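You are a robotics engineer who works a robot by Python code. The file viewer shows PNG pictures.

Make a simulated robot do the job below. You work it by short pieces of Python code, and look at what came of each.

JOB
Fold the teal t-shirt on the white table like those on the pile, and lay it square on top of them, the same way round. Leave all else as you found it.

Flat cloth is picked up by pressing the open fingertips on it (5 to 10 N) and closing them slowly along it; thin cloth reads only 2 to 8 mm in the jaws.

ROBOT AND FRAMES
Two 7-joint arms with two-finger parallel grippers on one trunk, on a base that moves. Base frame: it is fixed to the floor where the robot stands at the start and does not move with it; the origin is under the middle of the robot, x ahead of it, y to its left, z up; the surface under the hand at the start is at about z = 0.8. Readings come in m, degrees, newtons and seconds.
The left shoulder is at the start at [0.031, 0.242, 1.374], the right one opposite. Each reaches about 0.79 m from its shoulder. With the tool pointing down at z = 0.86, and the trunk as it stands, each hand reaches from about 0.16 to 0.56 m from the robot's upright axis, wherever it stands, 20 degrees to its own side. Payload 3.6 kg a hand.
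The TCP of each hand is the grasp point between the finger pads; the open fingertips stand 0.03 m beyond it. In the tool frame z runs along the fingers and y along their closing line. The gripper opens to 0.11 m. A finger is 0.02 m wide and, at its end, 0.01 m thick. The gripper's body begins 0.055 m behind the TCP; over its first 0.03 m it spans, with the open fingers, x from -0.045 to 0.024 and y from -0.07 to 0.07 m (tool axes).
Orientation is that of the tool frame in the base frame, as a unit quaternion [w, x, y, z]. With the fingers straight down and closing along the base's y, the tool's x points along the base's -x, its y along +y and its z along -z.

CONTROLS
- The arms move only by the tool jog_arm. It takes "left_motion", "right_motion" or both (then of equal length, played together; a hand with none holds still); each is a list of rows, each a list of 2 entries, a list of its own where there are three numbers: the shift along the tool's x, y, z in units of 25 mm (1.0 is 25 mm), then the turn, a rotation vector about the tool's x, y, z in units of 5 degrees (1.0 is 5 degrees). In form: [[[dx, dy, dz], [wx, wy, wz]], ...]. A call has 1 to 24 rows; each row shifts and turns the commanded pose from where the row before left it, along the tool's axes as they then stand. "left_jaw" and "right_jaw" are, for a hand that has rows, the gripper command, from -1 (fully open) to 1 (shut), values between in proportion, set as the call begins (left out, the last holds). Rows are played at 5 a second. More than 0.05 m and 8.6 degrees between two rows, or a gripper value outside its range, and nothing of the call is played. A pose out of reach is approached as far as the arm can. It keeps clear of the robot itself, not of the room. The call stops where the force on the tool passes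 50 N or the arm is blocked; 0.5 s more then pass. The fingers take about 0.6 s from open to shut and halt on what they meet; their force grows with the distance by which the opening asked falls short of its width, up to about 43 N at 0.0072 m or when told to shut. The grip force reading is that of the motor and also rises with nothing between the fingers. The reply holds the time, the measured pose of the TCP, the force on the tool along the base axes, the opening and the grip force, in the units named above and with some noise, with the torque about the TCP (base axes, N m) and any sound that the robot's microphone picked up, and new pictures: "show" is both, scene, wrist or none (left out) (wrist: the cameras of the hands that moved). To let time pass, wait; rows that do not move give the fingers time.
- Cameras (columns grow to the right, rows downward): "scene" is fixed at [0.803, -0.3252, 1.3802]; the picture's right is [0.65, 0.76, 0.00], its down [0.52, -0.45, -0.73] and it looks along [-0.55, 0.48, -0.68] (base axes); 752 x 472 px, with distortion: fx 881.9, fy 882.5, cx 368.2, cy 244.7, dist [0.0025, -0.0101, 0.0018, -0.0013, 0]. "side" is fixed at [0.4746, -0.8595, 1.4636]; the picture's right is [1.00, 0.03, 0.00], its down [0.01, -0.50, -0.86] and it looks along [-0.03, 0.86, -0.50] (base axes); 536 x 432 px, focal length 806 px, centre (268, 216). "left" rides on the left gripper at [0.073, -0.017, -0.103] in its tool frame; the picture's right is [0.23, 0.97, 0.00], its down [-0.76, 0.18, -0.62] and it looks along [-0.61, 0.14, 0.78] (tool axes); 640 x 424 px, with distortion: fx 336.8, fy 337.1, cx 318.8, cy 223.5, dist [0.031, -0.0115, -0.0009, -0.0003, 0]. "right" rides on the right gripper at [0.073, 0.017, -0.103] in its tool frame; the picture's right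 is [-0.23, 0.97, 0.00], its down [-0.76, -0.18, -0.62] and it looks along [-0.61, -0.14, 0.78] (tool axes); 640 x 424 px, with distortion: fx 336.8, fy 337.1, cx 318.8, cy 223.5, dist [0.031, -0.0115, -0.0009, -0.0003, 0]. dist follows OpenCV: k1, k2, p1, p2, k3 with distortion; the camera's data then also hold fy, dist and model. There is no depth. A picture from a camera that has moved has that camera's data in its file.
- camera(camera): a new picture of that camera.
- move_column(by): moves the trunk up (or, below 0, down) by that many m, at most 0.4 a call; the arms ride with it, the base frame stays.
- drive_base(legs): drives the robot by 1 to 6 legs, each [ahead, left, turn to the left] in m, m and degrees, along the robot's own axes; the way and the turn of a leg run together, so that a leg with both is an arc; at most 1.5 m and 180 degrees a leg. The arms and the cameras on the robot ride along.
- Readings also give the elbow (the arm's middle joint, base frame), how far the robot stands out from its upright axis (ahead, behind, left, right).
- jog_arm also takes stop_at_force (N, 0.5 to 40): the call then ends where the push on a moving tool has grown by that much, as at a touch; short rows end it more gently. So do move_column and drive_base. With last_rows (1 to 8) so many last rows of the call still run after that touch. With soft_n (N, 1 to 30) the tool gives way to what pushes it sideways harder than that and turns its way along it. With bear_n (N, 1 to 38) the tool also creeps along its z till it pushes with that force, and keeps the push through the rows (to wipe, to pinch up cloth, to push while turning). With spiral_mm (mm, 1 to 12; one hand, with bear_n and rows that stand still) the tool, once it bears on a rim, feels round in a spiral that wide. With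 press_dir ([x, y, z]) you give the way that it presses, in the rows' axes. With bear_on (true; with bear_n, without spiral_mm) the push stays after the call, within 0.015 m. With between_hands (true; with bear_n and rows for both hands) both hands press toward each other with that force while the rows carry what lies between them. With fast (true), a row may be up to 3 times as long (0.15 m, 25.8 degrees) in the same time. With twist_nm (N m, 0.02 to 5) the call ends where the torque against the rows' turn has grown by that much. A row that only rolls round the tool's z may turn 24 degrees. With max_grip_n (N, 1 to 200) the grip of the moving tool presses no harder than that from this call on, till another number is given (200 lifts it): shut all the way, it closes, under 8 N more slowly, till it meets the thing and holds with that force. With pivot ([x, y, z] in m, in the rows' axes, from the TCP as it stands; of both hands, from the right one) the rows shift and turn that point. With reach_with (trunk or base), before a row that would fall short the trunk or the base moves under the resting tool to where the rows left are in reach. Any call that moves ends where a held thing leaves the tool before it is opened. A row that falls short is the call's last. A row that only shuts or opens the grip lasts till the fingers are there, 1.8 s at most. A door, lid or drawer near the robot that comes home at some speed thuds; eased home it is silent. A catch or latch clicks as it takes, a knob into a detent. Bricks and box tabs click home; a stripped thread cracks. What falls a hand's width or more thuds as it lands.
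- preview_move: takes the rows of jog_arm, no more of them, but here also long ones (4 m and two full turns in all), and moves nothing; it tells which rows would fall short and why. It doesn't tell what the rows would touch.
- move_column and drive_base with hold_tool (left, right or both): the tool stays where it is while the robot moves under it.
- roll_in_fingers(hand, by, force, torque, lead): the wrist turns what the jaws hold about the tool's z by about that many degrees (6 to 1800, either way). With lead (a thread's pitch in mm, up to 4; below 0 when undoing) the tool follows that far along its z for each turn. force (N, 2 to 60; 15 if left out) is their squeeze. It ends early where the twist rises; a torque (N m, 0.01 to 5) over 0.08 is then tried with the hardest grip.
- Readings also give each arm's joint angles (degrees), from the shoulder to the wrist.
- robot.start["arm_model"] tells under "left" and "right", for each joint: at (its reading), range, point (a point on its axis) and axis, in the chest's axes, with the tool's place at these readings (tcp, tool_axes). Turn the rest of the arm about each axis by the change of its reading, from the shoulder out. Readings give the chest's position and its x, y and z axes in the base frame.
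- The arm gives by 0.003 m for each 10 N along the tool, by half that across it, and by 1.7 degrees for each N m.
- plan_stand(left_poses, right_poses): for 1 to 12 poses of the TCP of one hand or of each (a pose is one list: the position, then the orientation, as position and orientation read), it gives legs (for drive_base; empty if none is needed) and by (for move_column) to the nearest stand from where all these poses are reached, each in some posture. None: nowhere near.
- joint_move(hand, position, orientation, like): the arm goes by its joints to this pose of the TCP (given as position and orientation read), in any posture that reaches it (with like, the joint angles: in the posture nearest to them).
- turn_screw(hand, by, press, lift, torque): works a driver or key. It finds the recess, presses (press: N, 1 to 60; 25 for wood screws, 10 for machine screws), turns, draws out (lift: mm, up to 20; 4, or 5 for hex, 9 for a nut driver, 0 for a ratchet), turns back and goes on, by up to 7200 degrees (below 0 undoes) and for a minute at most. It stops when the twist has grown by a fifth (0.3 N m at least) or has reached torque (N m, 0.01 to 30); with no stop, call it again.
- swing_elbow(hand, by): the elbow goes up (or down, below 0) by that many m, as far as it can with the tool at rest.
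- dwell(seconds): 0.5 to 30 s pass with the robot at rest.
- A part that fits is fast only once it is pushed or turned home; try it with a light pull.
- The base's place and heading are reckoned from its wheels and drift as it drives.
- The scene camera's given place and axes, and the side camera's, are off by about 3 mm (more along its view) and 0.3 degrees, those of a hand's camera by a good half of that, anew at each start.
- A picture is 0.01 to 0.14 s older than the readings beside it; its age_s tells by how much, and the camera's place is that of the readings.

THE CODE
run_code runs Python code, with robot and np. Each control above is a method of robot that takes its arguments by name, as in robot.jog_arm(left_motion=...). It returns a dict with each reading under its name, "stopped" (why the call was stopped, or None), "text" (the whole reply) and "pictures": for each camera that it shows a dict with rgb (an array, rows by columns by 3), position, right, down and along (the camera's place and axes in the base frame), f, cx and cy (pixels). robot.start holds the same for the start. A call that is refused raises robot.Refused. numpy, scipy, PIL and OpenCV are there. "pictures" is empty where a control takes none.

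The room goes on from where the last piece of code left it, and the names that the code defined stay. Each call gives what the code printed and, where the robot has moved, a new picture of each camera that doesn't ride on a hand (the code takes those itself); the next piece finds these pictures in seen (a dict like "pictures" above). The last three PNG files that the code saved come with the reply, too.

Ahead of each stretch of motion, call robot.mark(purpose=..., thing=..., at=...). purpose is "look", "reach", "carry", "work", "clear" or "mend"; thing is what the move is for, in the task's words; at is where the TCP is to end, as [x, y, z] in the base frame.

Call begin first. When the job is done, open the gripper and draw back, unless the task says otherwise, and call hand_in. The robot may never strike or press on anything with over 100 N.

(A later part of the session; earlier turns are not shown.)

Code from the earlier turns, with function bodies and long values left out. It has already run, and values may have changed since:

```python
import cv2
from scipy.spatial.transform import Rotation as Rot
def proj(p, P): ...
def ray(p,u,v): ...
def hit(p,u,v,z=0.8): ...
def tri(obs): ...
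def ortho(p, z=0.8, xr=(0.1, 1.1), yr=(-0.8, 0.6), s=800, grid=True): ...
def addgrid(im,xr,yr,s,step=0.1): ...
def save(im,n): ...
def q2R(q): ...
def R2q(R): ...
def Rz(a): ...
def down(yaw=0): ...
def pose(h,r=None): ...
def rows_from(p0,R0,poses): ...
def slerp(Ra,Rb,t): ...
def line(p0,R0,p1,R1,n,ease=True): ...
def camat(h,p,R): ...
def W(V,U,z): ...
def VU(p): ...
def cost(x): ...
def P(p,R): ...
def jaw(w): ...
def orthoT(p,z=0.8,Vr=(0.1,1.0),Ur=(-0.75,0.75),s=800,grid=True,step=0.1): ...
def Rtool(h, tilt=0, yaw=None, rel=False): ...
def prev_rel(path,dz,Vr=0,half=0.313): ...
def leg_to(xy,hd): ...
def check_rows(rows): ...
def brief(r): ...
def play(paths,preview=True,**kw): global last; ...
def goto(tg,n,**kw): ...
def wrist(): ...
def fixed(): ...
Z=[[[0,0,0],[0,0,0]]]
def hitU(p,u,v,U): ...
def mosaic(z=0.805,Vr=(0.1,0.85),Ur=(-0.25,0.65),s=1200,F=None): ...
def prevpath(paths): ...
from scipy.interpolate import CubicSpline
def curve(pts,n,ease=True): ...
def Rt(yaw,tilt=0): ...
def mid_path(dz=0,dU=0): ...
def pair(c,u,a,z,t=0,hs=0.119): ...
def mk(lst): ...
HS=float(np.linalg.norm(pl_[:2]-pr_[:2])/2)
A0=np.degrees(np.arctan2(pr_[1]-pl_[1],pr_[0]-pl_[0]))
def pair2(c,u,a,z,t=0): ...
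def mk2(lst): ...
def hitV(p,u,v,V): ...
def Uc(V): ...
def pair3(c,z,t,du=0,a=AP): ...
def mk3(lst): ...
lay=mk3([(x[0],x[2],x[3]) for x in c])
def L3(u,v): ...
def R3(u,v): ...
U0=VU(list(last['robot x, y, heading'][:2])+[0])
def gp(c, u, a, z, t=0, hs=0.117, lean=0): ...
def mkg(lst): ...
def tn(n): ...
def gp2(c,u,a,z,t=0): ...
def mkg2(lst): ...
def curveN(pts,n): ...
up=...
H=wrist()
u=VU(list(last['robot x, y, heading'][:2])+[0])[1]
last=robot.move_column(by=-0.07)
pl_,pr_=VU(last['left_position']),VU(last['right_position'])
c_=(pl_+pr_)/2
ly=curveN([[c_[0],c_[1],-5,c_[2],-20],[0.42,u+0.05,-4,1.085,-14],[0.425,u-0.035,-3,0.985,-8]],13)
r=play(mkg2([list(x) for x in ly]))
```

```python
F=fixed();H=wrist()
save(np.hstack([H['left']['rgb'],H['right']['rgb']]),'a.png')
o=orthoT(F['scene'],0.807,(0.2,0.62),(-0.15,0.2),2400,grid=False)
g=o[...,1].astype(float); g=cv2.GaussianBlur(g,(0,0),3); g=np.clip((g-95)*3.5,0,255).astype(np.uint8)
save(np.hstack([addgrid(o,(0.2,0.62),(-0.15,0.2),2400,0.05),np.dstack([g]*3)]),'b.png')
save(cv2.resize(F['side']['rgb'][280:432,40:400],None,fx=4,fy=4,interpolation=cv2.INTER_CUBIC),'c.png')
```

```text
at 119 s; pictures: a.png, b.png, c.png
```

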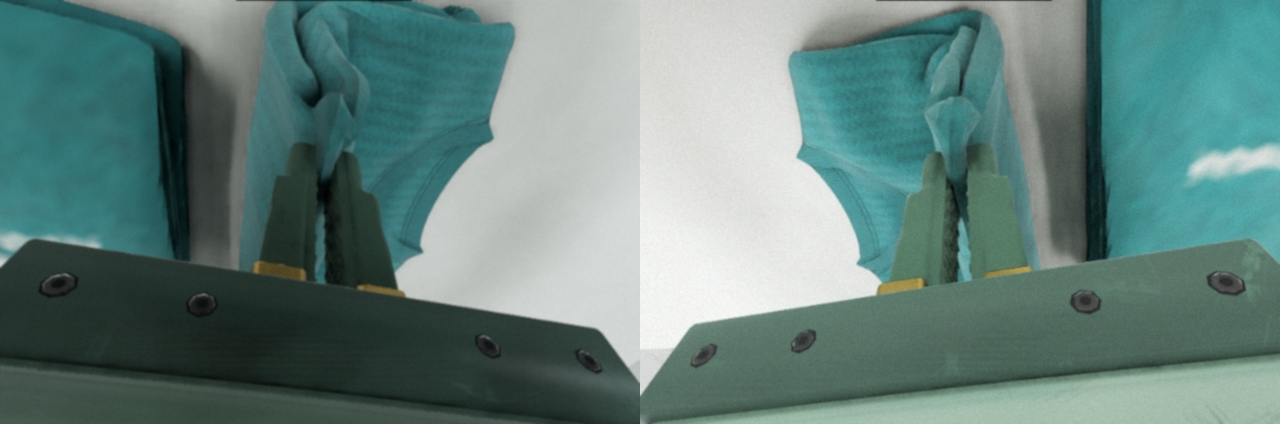

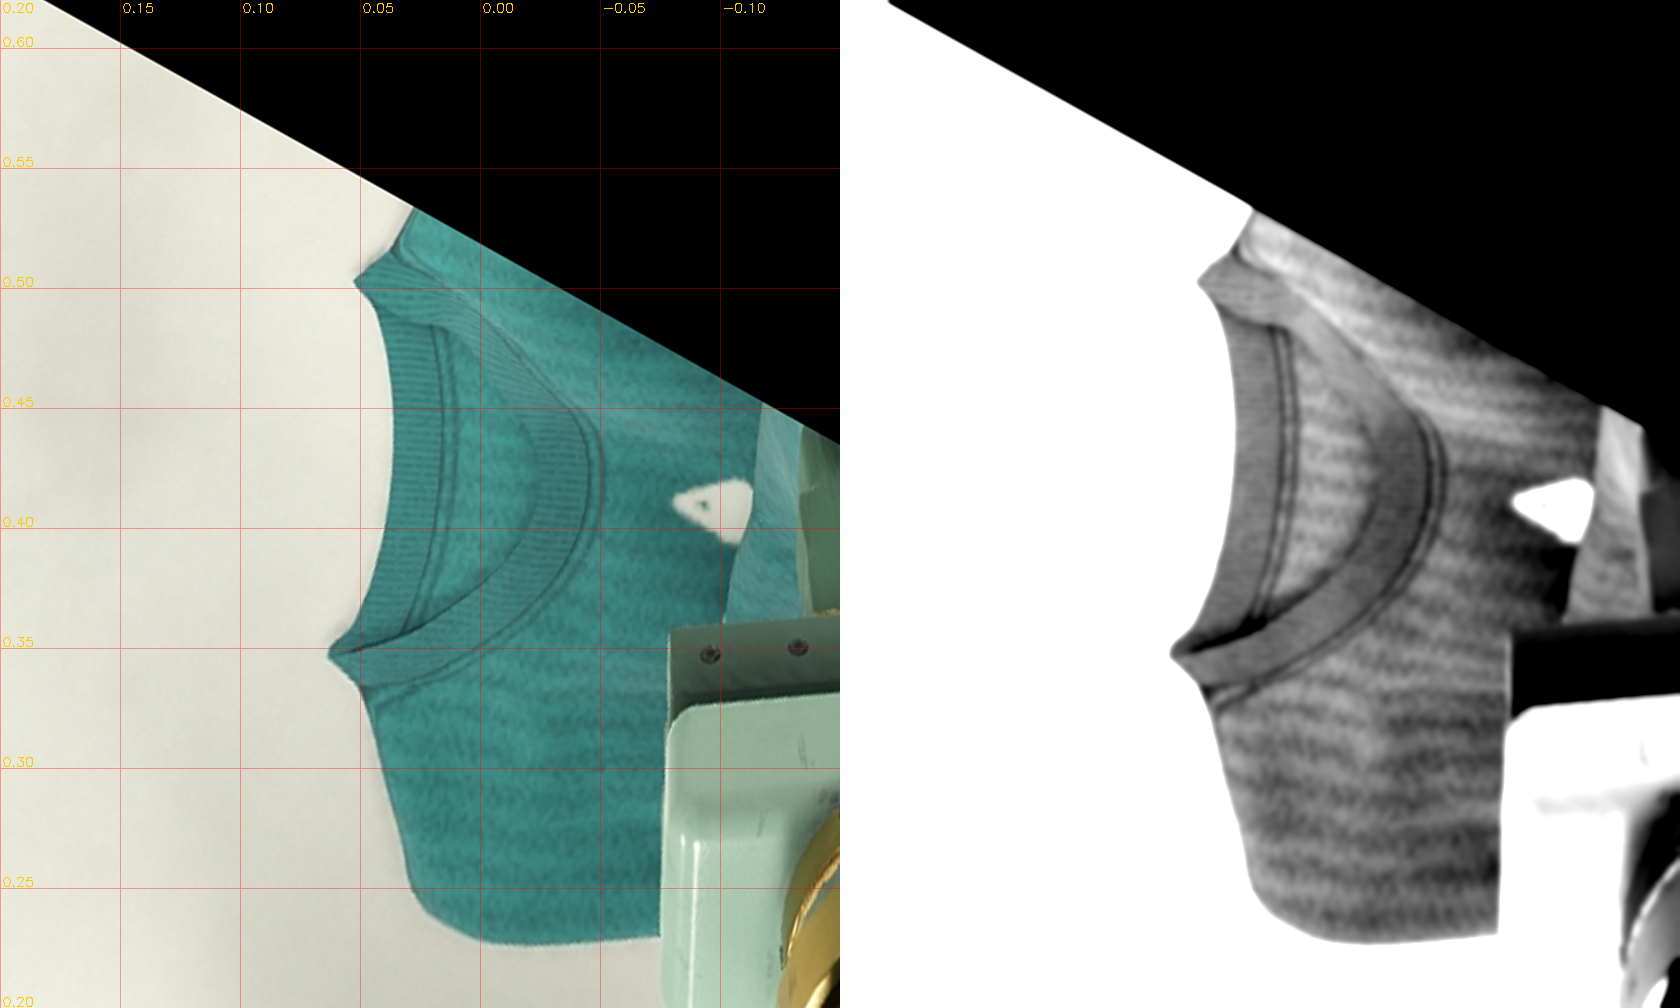

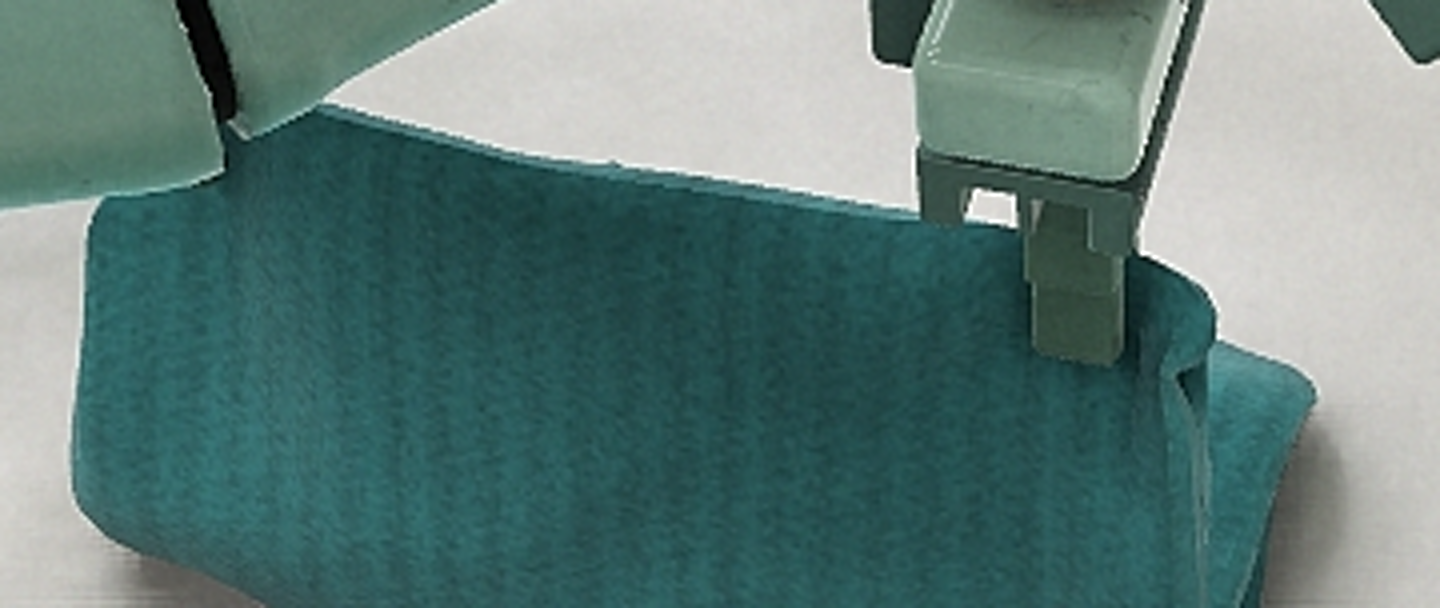

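```python
ly=curveN([[0.425,u-0.035,-3,0.985,-8],[0.422,u-0.062,-3,0.935,-12],[0.418,u-0.078,-3,0.885,-15]],8)
P_=mkg2([list(x) for x in ly]);print(prevpath(P_))
r=play(P_)
H=wrist();save(np.hstack([H['left']['rgb'],H['right']['rgb']]),'a.png')
```

```text
every row is in reach
left 8 (0.017, 1.2)
right 8 (0.017, 1.2)
t 122.1 stopped: None
left [ 0.3009 -0.191   0.8859] F [ 0.  -0.1 -0.4] w 0.0061 g 35.8 j [75.4, -14.8, -117.9, 79.4, 106.3, -95.2, 127.8] elb [0.32 0.02 1.2 ]
right [ 0.5348 -0.2022  0.8857] F [-0.2 -0.1  0.8] w 0.0064 g 34.3 j [50.3, 11.2, -51.8, 59.6, 81.0, -93.9, -116.6] elb [ 0.28 -0.4   1.1 ]
at 122 s; pictures: scene, side, a.png
```

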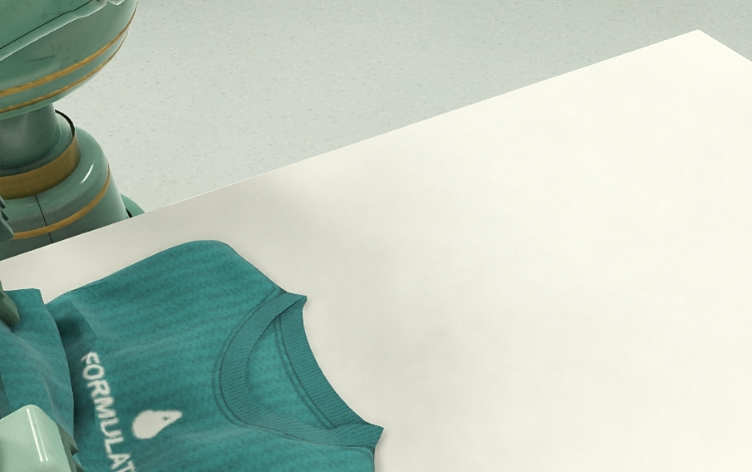

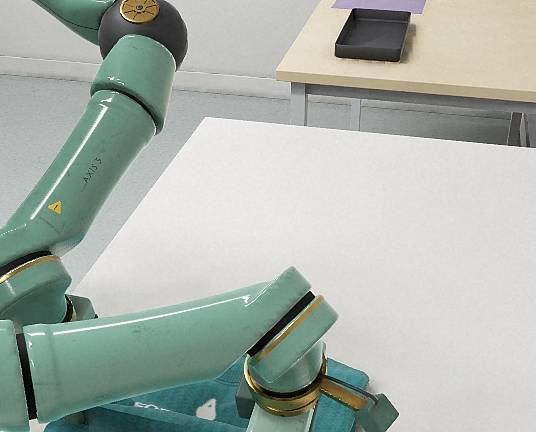

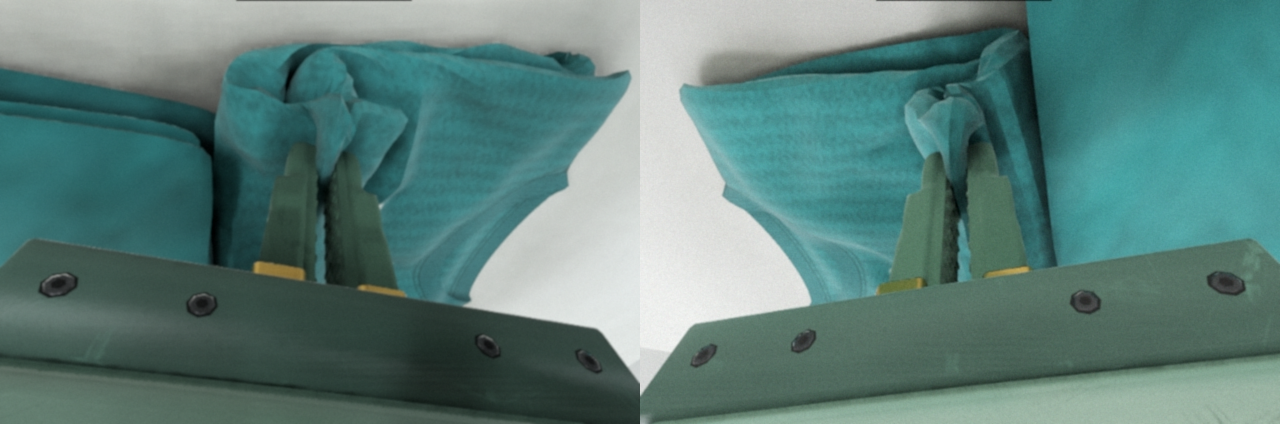

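```python
robot.mark(purpose='mend',thing='teal t-shirt, take the near shoulder to unroll it',at=[float(x) for x in W(0.325,0.026,0.834)])
pa={}
for h in ['left','right']:
    p,R=pose(h)
    pre=[(p,R),(p+W(0,-0.002,0.006),R),(p+W(0,-0.004,0.022),R),(p+W(0,0.0,0.045),R)]
    V,U,z=VU(pre[-1][0])
    if h=='left': c=curve([[V,U,z],[0.315,-0.10,0.955],[0.325,0.026,0.89]],15);R1=Rtool(h)
    else: c=curve([[V,U,z],[0.47,-0.29,0.97],[0.38,-0.38,0.98]],15);R1=Rtool(h)
    pa[h]=pre+[(W(*x),slerp(R,R1,t)) for x,t in zip(c,tn(15))]
r=play(pa,left_jaw=jaw(0.045),right_jaw=jaw(0.045))
H=wrist();save(np.hstack([H['left']['rgb'],H['right']['rgb']]),'a.png')
save(orthoT(H['left'],0.805,(0.18,0.55),(-0.15,0.12),2400,step=0.05),'b.png')
```

```text
left 19 (0.023, 7.6)
right 19 (0.023, 7.6)
t 126.6 stopped: None
left [0.3244 0.0268 0.8898] F [-0.1 -0.1  0. ] w 0.0452 g 0.0 j [72.6, 36.8, -111.3, 115.5, 81.6, -81.4, 21.4] elb [0.29 0.29 1.2 ]
right [ 0.3801 -0.3802  0.98  ] F [-0.2  0.1  0.3] w 0.0455 g 0.0 j [43.7, 53.9, -55.4, 117.8, 101.3, -116.5, 2.9] elb [ 0.19 -0.6   1.16]
at 127 s; pictures: scene, side, a.png, b.png
```

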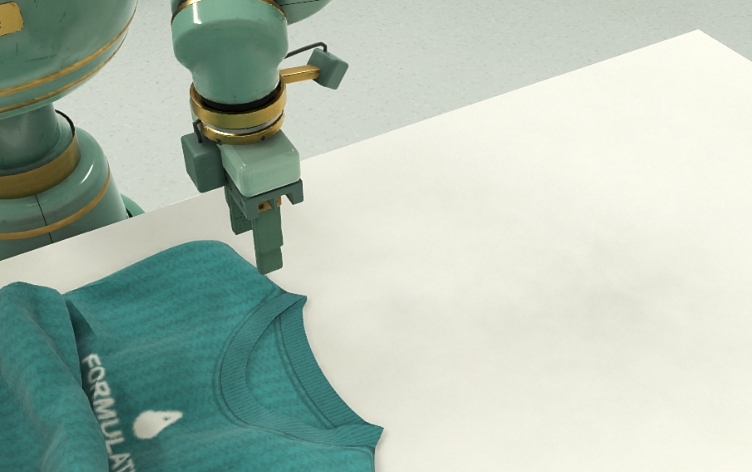

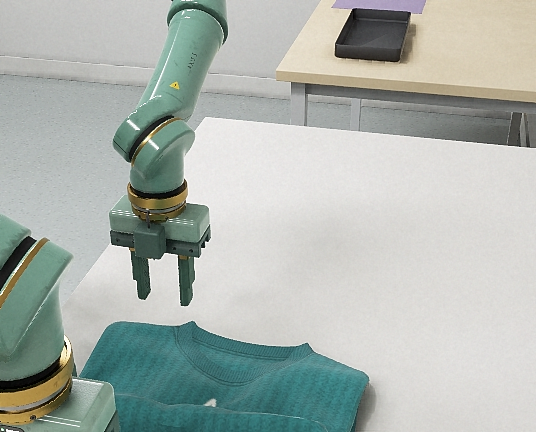

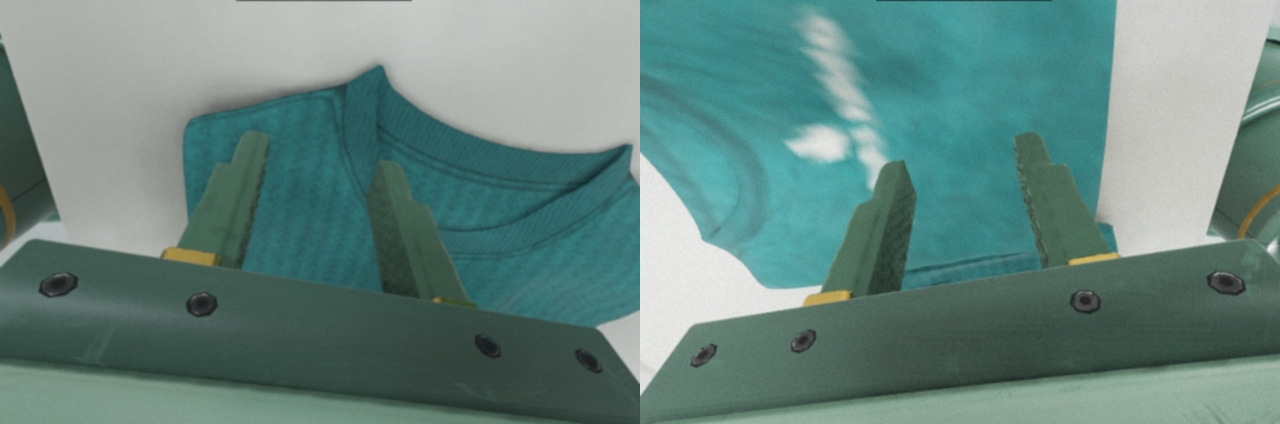

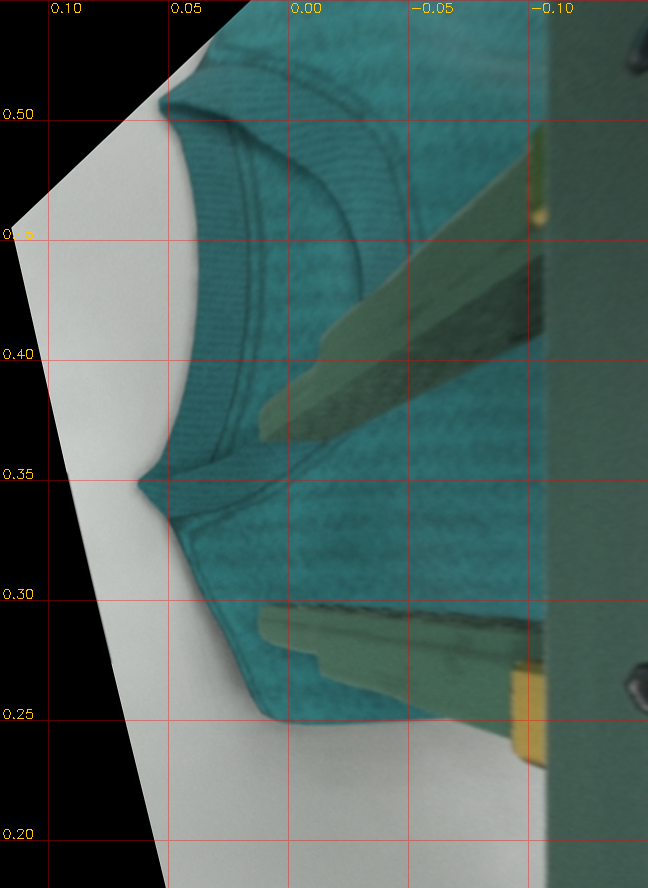

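```python
r=goto({'left':(W(0.326,0.021,0.839),Rtool('left'))},5)
last=robot.jog_arm(left_motion=Z*6,bear_n=7);brief(last)
last=robot.jog_arm(left_motion=Z*4,bear_n=7,left_jaw=1,max_grip_n=7.5);brief(last)
H=wrist();save(cv2.resize(H['left']['rgb'],None,fx=2,fy=2,interpolation=cv2.INTER_CUBIC),'a.png')
```

```text
left 5 (0.013, 0.0)
t 128.1 stopped: None
left [0.3255 0.0206 0.839 ] F [-0.1 -0.3 -0.1] w 0.0452 g 0.0 j [66.2, 33.2, -111.7, 106.7, 75.8, -76.4, 18.0] elb [0.29 0.27 1.17]
right [ 0.3805 -0.3802  0.9796] F [-0.2  0.1  0.1] w 0.0455 g 0.0 j [43.7, 53.9, -55.4, 117.7, 101.1, -116.4, 2.8] elb [ 0.19 -0.6   1.16]
t 129.5 stopped: None
left [0.326  0.0202 0.8339] F [-0.5  0.7  6.5] w 0.0452 g 0.2 j [65.6, 32.9, -111.6, 105.6, 75.5, -75.8, 17.2] elb [0.29 0.27 1.16]
right [ 0.3802 -0.3803  0.9795] F [0. 0. 0.] w 0.0455 g 0.2 j [43.6, 53.9, -55.4, 117.7, 101.1, -116.4, 2.8] elb [ 0.19 -0.6   1.16]
t 133.4 stopped: None
left [0.3262 0.0198 0.8335] F [0.6 0.1 5.8] w 0.0049 g 10.0 j [65.4, 32.8, -111.6, 105.7, 74.9, -75.9, 17.5] elb [0.29 0.27 1.16]
right [ 0.3802 -0.3804  0.9796] F [-0.1 -0.   0.1] w 0.0455 g 0.1 j [43.7, 53.9, -55.4, 117.7, 101.1, -116.4, 2.8] elb [ 0.19 -0.6   1.16]
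at 133 s; pictures: scene, side, a.png
```

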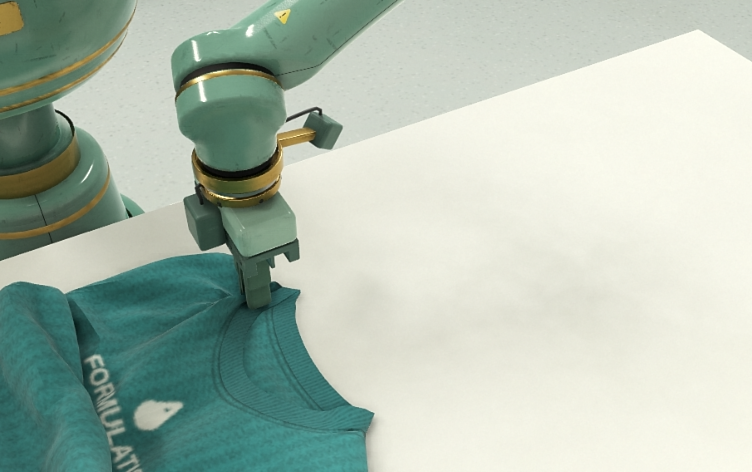

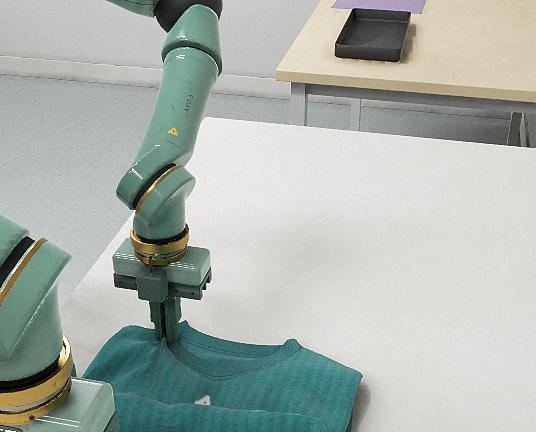

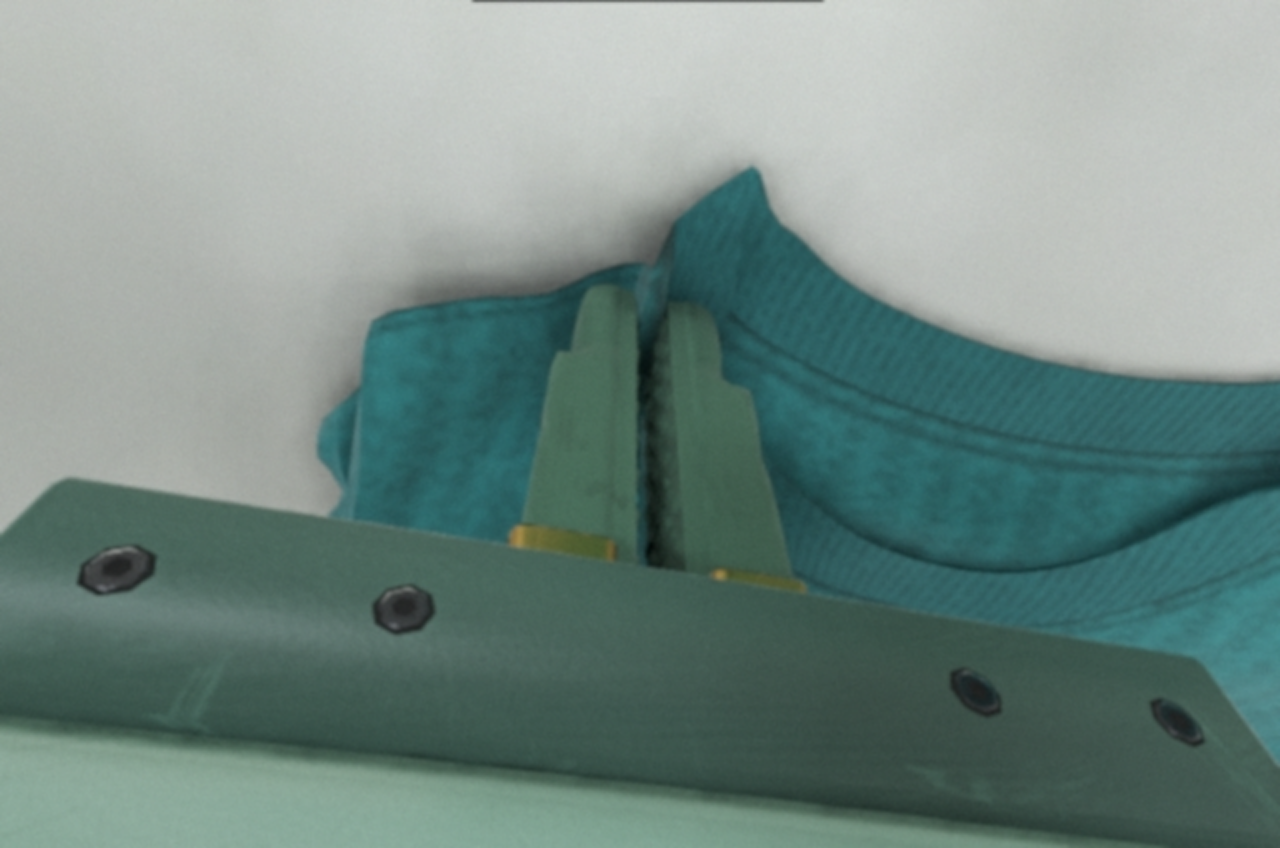

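```python
p,R=pose('left')
c=curve([list(VU(p)),[0.328,0.06,0.875],[0.335,0.17,0.90],[0.345,0.32,0.90]],16)
r=play({'left':[(p,R)]+[(W(*x),Rtool('left')) for x in c]},left_jaw=1,max_grip_n=35)
H=wrist();save(np.hstack([H['left']['rgb'],H['right']['rgb']]),'a.png')
```

```text
left 17 (0.027, 0.1)
t 137.2 stopped: None
left [0.343  0.3207 0.8978] F [-0.2 -0.6 -0.1] w 0.0035 g 43.0 j [72.6, 77.2, -107.7, 104.0, 91.0, -63.9, -39.6] elb [0.13 0.42 1.26]
right [ 0.3804 -0.3801  0.9796] F [0.  0.  0.1] w 0.0455 g 0.0 j [43.7, 53.9, -55.4, 117.7, 101.1, -116.4, 2.8] elb [ 0.19 -0.6   1.16]
at 138 s; pictures: scene, side, a.png
```

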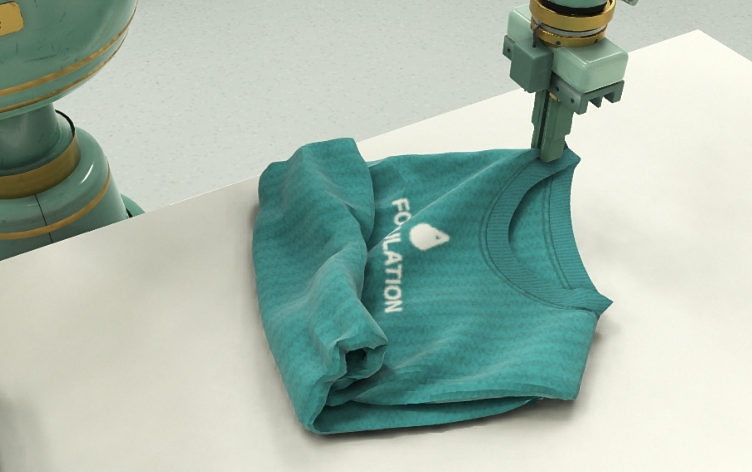

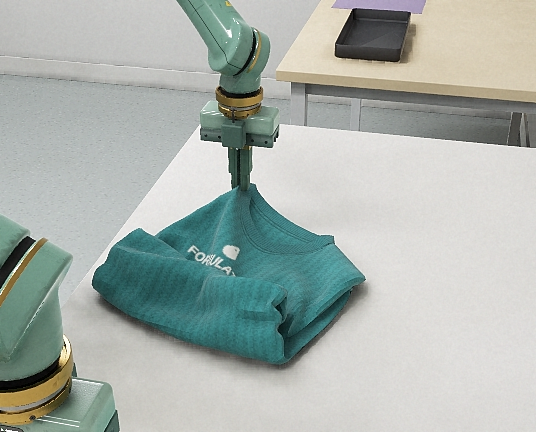

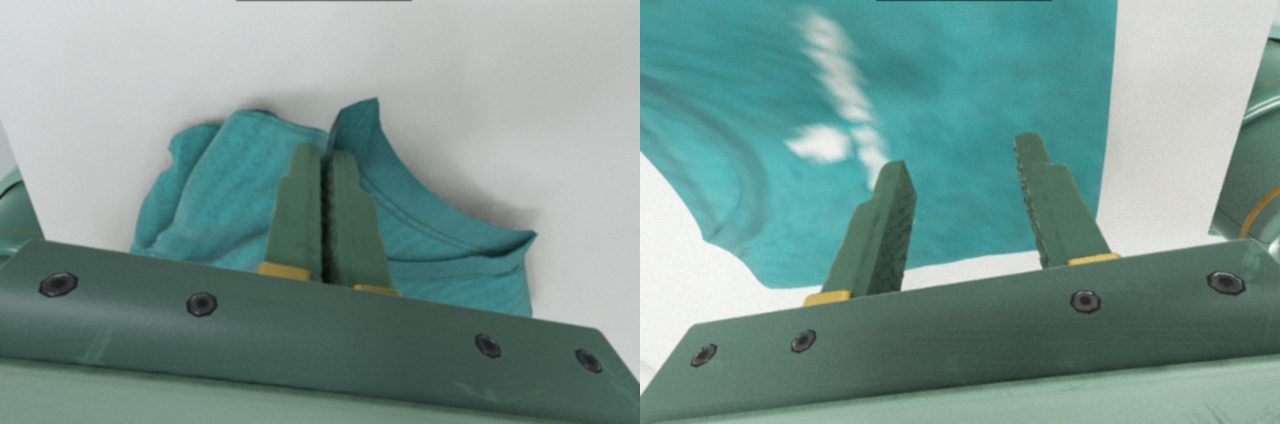

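```python
F=fixed()
for n,s,d in [('far tip',(611,303),(334,237)),('far corner',(577,400),(366,279))]:
    X,e=tri([(F['scene'],*s),(F['side'],*d)]);print(n,np.round(VU(X),3),e)
save(cv2.resize(F['scene']['rgb'][230:460,400:660],None,fx=4,fy=4,interpolation=cv2.INTER_CUBIC),'a.png')
save(orthoT(F['scene'],0.812,(0.15,0.65),(-0.05,0.42),2000,step=0.05),'b.png')
save(cv2.resize(F['side']['rgb'][170:380,80:390],None,fx=4,fy=4,interpolation=cv2.INTER_CUBIC),'c.png')
```

```text
far tip [0.497 0.283 0.823] [array([ 0., -0.]), array([0., 0.])]
far corner [0.558 0.199 0.812] [array([-0.1, -1.2]), array([0.4, 0.5])]
at 138 s; pictures: a.png, b.png, c.png
```

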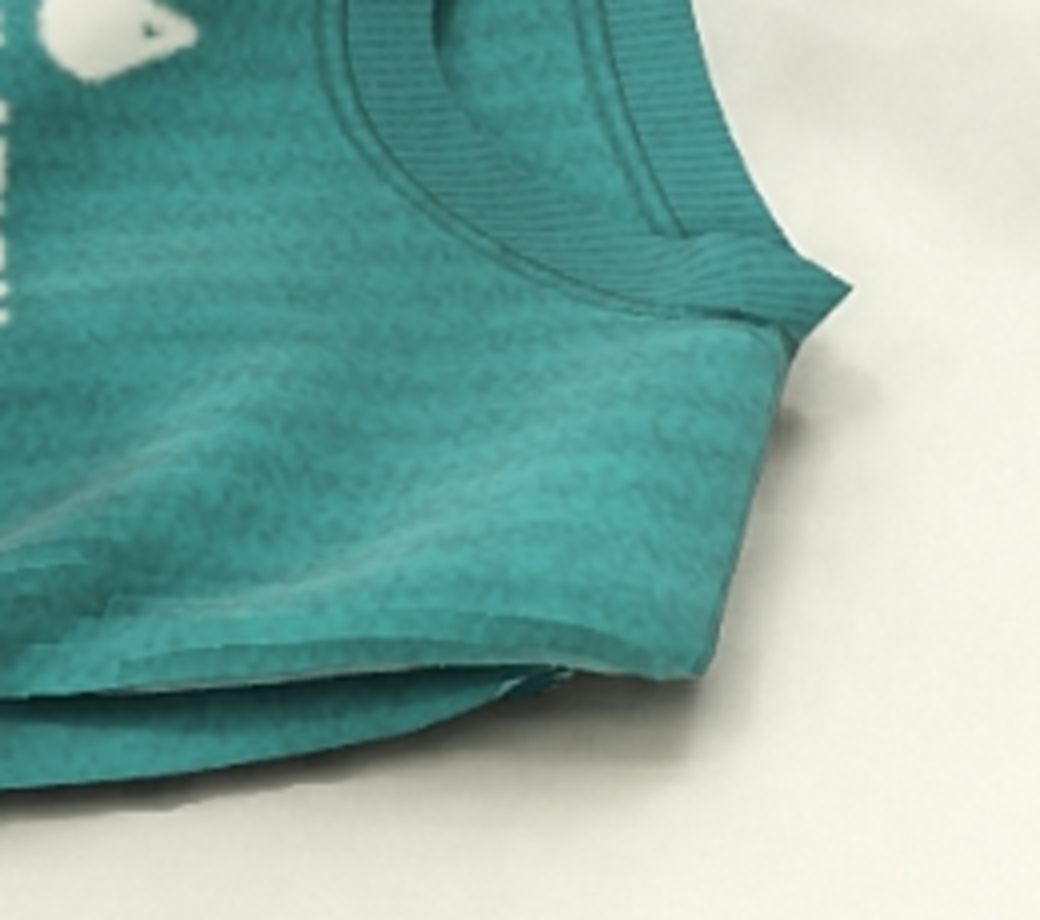

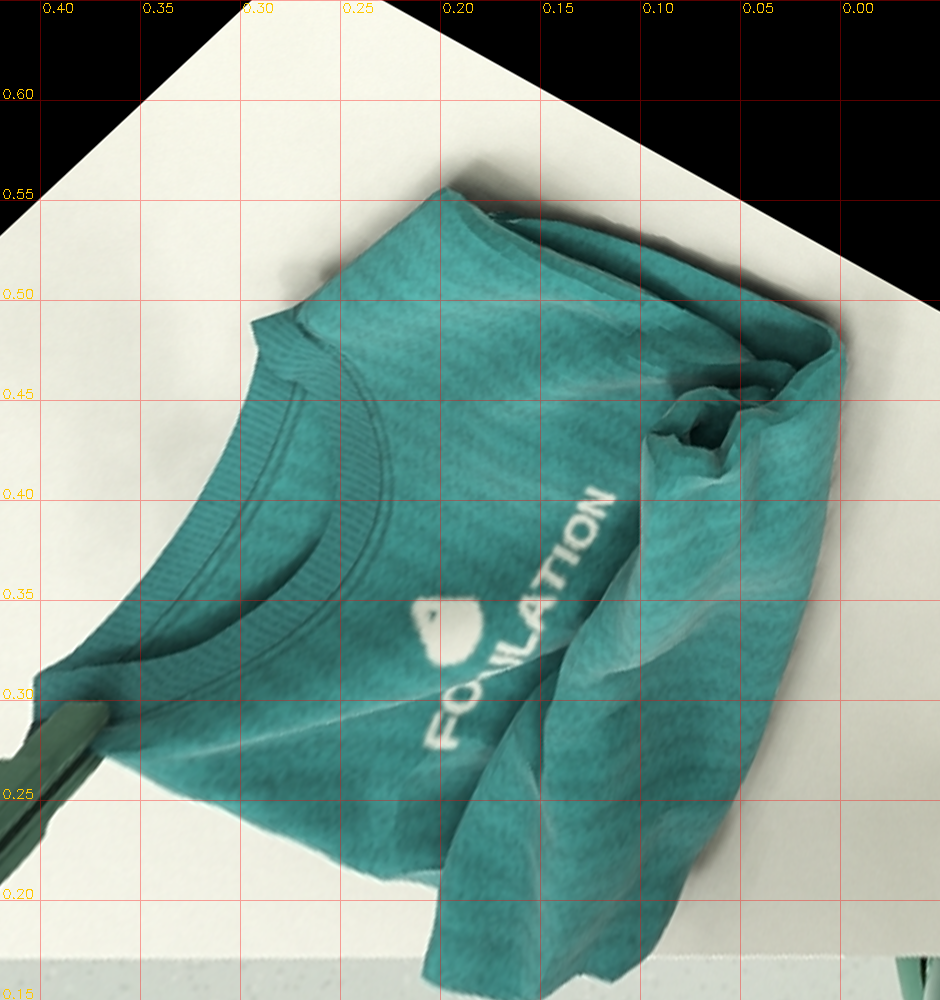

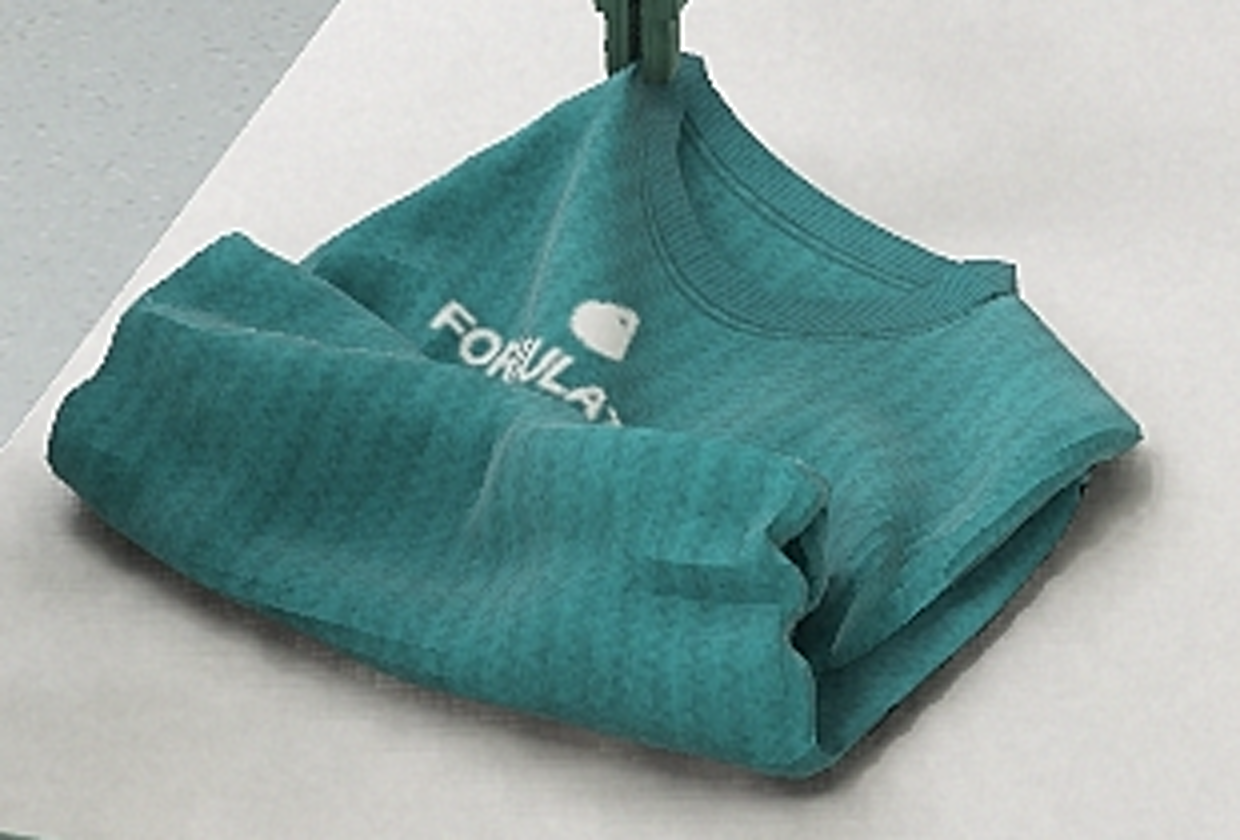

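```python
robot.mark(purpose='mend',thing='teal t-shirt, take the far shoulder to lift it open',at=[float(x) for x in W(0.504,0.229,0.834)])
lg=leg_to(W(0.005,0.275,0),-11.7);print(lg)
last=robot.drive_base(legs=[lg],hold_tool='left');brief(last);print(last['robot x, y, heading'])
p,R=pose('right');R1=Rtool('right',0,68)
c=curve([list(VU(p)),[0.47,0.15,0.955],[0.504,0.227,0.885]],10)
print(prevpath({'right':[(W(*c[-1]),R1),(W(0.504,0.227,0.833),R1)]}))
r=play({'right':[(W(*x),slerp(R,R1,t)) for x,t in zip(c,tn(10))]})
H=wrist();save(np.hstack([H['left']['rgb'],H['right']['rgb']]),'a.png')
save(orthoT(H['right'],0.815,(0.38,0.62),(0.1,0.36),3000,step=0.05),'b.png')
```

```text
[-0.0018058900771680062, 0.39447057541843206, 0.10000000000000142]
t 146.5 stopped: None
left [0.3458 0.3254 0.8979] F [ 0.2 -0.7 -0.2] w 0.0035 g 42.1 j [73.4, 18.3, -108.5, 103.3, 89.0, -85.3, 27.4] elb [0.33 0.6  1.19]
right [0.3811 0.0198 0.9793] F [-0.3 -0.3 -0.1] w 0.0455 g 0.1 j [43.6, 53.9, -55.4, 117.7, 101.1, -116.4, 2.8] elb [ 0.19 -0.2   1.16]
[0.0644, 0.2731, -11.8]
every row is in reach
right 10 (0.033, 2.8)
t 149.2 stopped: None
left [0.3458 0.3255 0.8979] F [ 0.3 -0.4 -0.2] w 0.0035 g 43.0 j [73.4, 18.3, -108.5, 103.4, 89.0, -85.3, 27.4] elb [0.33 0.6  1.19]
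right [0.504  0.2271 0.8855] F [ 0.2 -0.1  0.3] w 0.0455 g 0.0 j [53.7, 6.6, -64.2, 62.2, 79.2, -104.6, 12.5] elb [0.29 0.03 1.11]
at 149 s; pictures: scene, side, a.png, b.png
```

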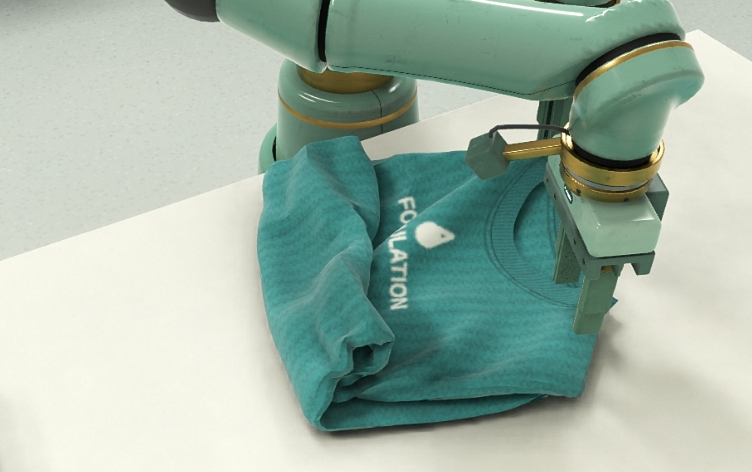

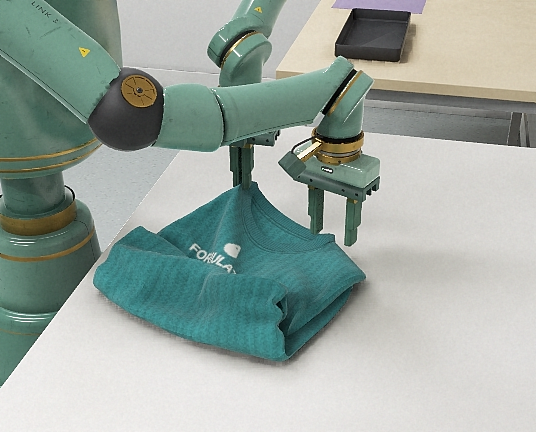

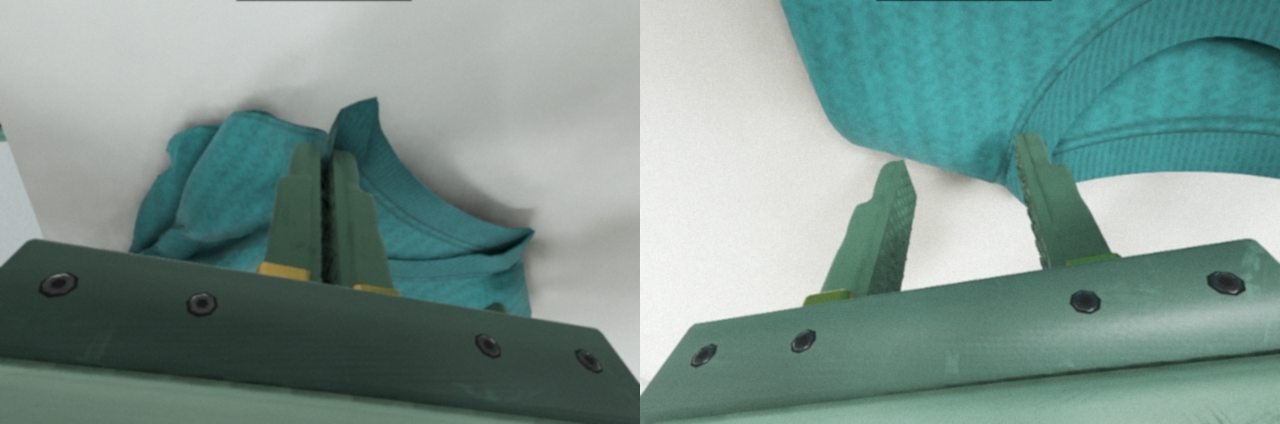

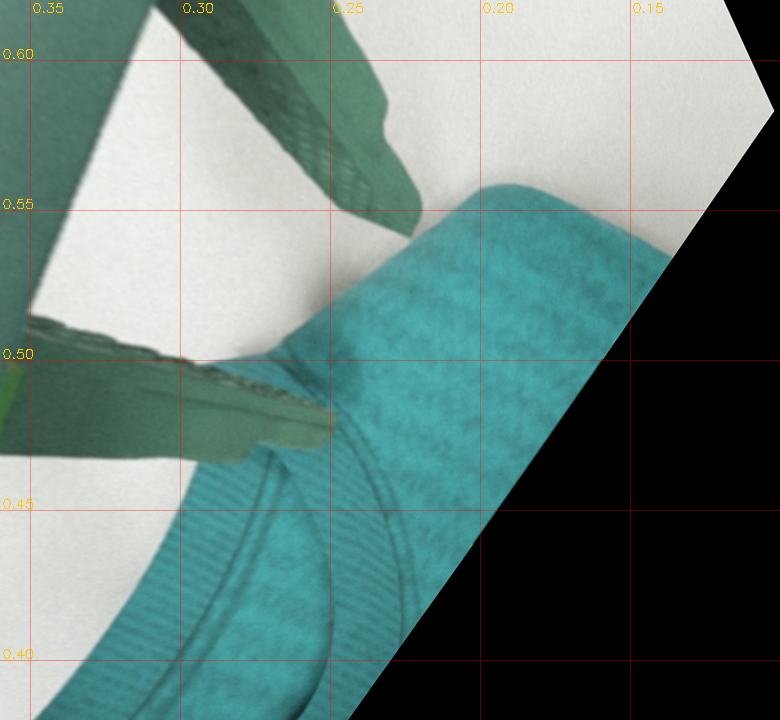

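```python
r=goto({'right':(W(0.504,0.231,0.840),R1)},5)
last=robot.jog_arm(right_motion=Z*6,bear_n=7);brief(last)
last=robot.jog_arm(right_motion=Z*4,bear_n=7,right_jaw=1,max_grip_n=7.5);brief(last)
H=wrist();save(np.hstack([H['left']['rgb'],H['right']['rgb']]),'a.png')
u=VU(list(last['robot x, y, heading'][:2])+[0])[1]
def sh(c,uu,a,z,sp=0.175):
    d=sp/2*np.array([np.cos(np.radians(a)),np.sin(np.radians(a))])
    return (W(c-d[0],uu-d[1],z),Rtool('left',0,-90+a)),(W(c+d[0],uu+d[1],z),Rtool('right',0,90+a))
def mks(lst):
    ps=[sh(*x) for x in lst]; return {'left':[p[0] for p in ps],'right':[p[1] for p in ps]}
for a in [-22,-12]:
  for du in [-0.12,-0.06]:
    print(a,du,prevpath(mks([(0.43,u-0.02,-25,0.95),(0.44,u+du/2,a,1.1),(0.45,u+du,a,1.25),(0.45,u+du,a,1.28),(0.44,u+0.02,a,1.15),(0.43,u+0.1,a,1.03)])))
```

```text
right 5 (0.012, 0.0)
t 150.7 stopped: None
left [0.3458 0.3257 0.8978] F [ 0.1 -0.6 -0.3] w 0.0035 g 43.2 j [73.4, 18.3, -108.5, 103.4, 89.0, -85.3, 27.4] elb [0.33 0.6  1.19]
right [0.5029 0.2308 0.8399] F [-0.1 -0.2  0.5] w 0.0455 g 0.2 j [51.8, 2.8, -65.3, 51.9, 73.3, -94.8, 4.6] elb [0.29 0.05 1.11]
t 152.0 stopped: None
left [0.3455 0.3257 0.8979] F [ 0.4 -0.3 -0.4] w 0.0035 g 43.2 j [73.4, 18.3, -108.5, 103.3, 88.9, -85.3, 27.4] elb [0.33 0.6  1.19]
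right [0.5039 0.2309 0.8333] F [-1.1 -0.7  6.4] w 0.0455 g 0.4 j [51.8, 1.9, -65.4, 49.3, 72.6, -93.0, 2.8] elb [0.29 0.06 1.1 ]
t 155.8 stopped: None
left [0.3459 0.3256 0.8977] F [ 1.8 -1.4 -1.1] w 0.0038 g 42.7 j [73.4, 18.3, -108.5, 103.3, 88.8, -85.2, 27.4] elb [0.33 0.6  1.19]
right [0.5039 0.2322 0.8332] F [-1.3  0.   6.9] w 0.0046 g 6.3 j [51.9, 1.5, -65.3, 48.7, 72.7, -93.1, 2.7] elb [0.29 0.06 1.11]
-22 -0.12 every row is in reach
-22 -0.06 every row is in reach
-12 -0.12 every row is in reach
-12 -0.06 every row is in reach
at 156 s; pictures: scene, side, a.png
```

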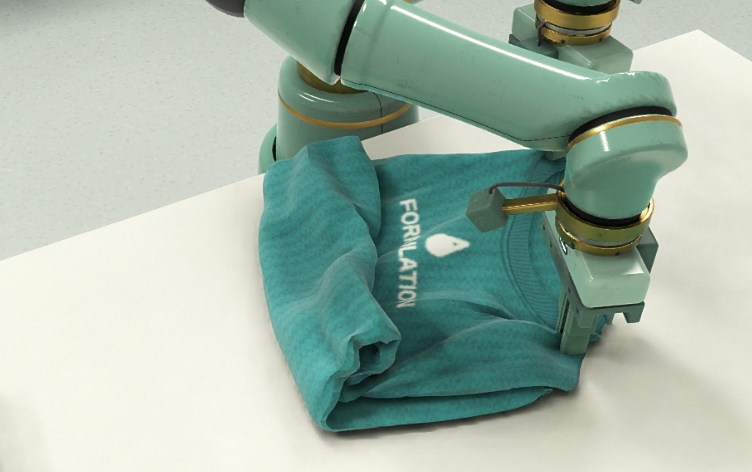

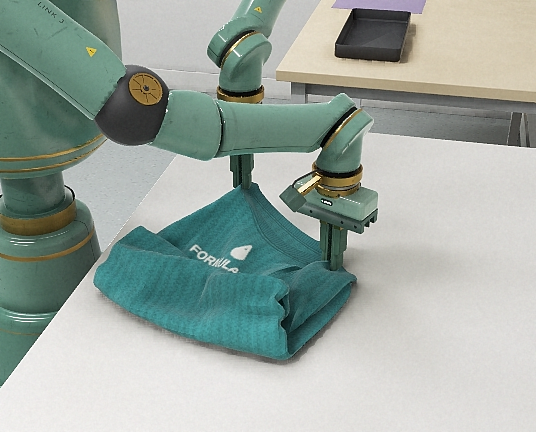

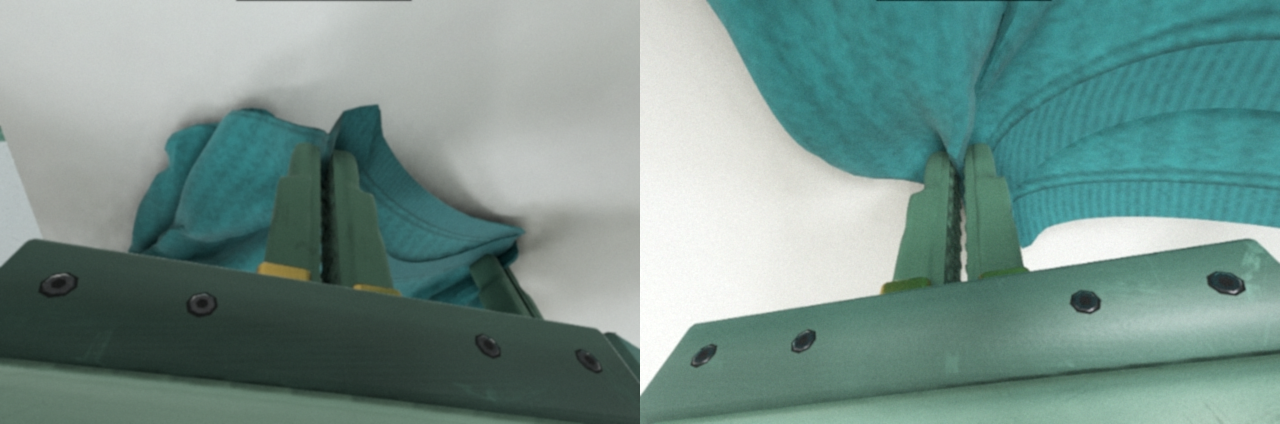

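```python
robot.mark(purpose='mend',thing='teal t-shirt, lift it open by the shoulders',at=[float(x) for x in W(0.365,0.2,1.51)])
wp=[sh(0.43,u-0.02,-27,0.95,0.176),sh(0.44,u-0.07,-20,1.1,0.175),sh(0.45,u-0.11,-14,1.26,0.175)]
pa={}
for i,h in enumerate(['left','right']):
    p,R=pose(h)
    pts=np.array([p]+[w[i][0] for w in wp]); tk=[0,0.24,0.6,1.0]
    cs=CubicSpline(tk,pts,bc_type='natural')
    pa[h]=[(p,R)]+[(cs(t),slerp(R,wp[-1][i][1],t)) for t in tn(20)]
print([round(float(np.linalg.norm(a[0]-b[0])),3) for a,b in zip(pa['left'],pa['right'])])
r=play(pa,left_jaw=1,right_jaw=1,max_grip_n=35)
if r:
    last=robot.move_column(by=0.26);brief(last)
H=wrist();save(np.hstack([H['left']['rgb'],H['right']['rgb']]),'a.png')
```

```text
[0.195, 0.191, 0.187, 0.183, 0.179, 0.177, 0.176, 0.175, 0.175, 0.175, 0.175, 0.175, 0.175, 0.175, 0.175, 0.175, 0.175, 0.175, 0.175, 0.175, 0.175]
left 21 (0.031, 0.9)
right 21 (0.027, 0.5)
t 160.6 stopped: None
left [0.3662 0.1911 1.2599] F [ 0.  -0.2 -0.4] w 0.0035 g 43.0 j [116.8, -3.2, -87.8, 84.5, 150.5, -113.8, 22.3] elb [0.33 0.48 1.42]
right [0.5321 0.1477 1.2573] F [-0.3  0.1 -0.6] w 0.0032 g 42.8 j [101.6, 22.0, -74.7, 73.4, 146.5, -140.9, 31.5] elb [ 0.34 -0.05  1.35]
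t 164.4 stopped: None
left [0.3663 0.192  1.5193] F [ 0.2 -0.5 -0.5] w 0.0035 g 43.0 j [114.2, -3.6, -91.3, 80.2, 150.5, -111.6, 16.3] elb [0.31 0.48 1.69]
right [0.5328 0.1473 1.5161] F [-0.4 -0.1 -0.6] w 0.0032 g 42.9 j [105.1, 19.9, -88.8, 65.5, 145.1, -126.4, 15.8] elb [ 0.32 -0.04  1.64]
at 165 s; pictures: scene, side, a.png
```

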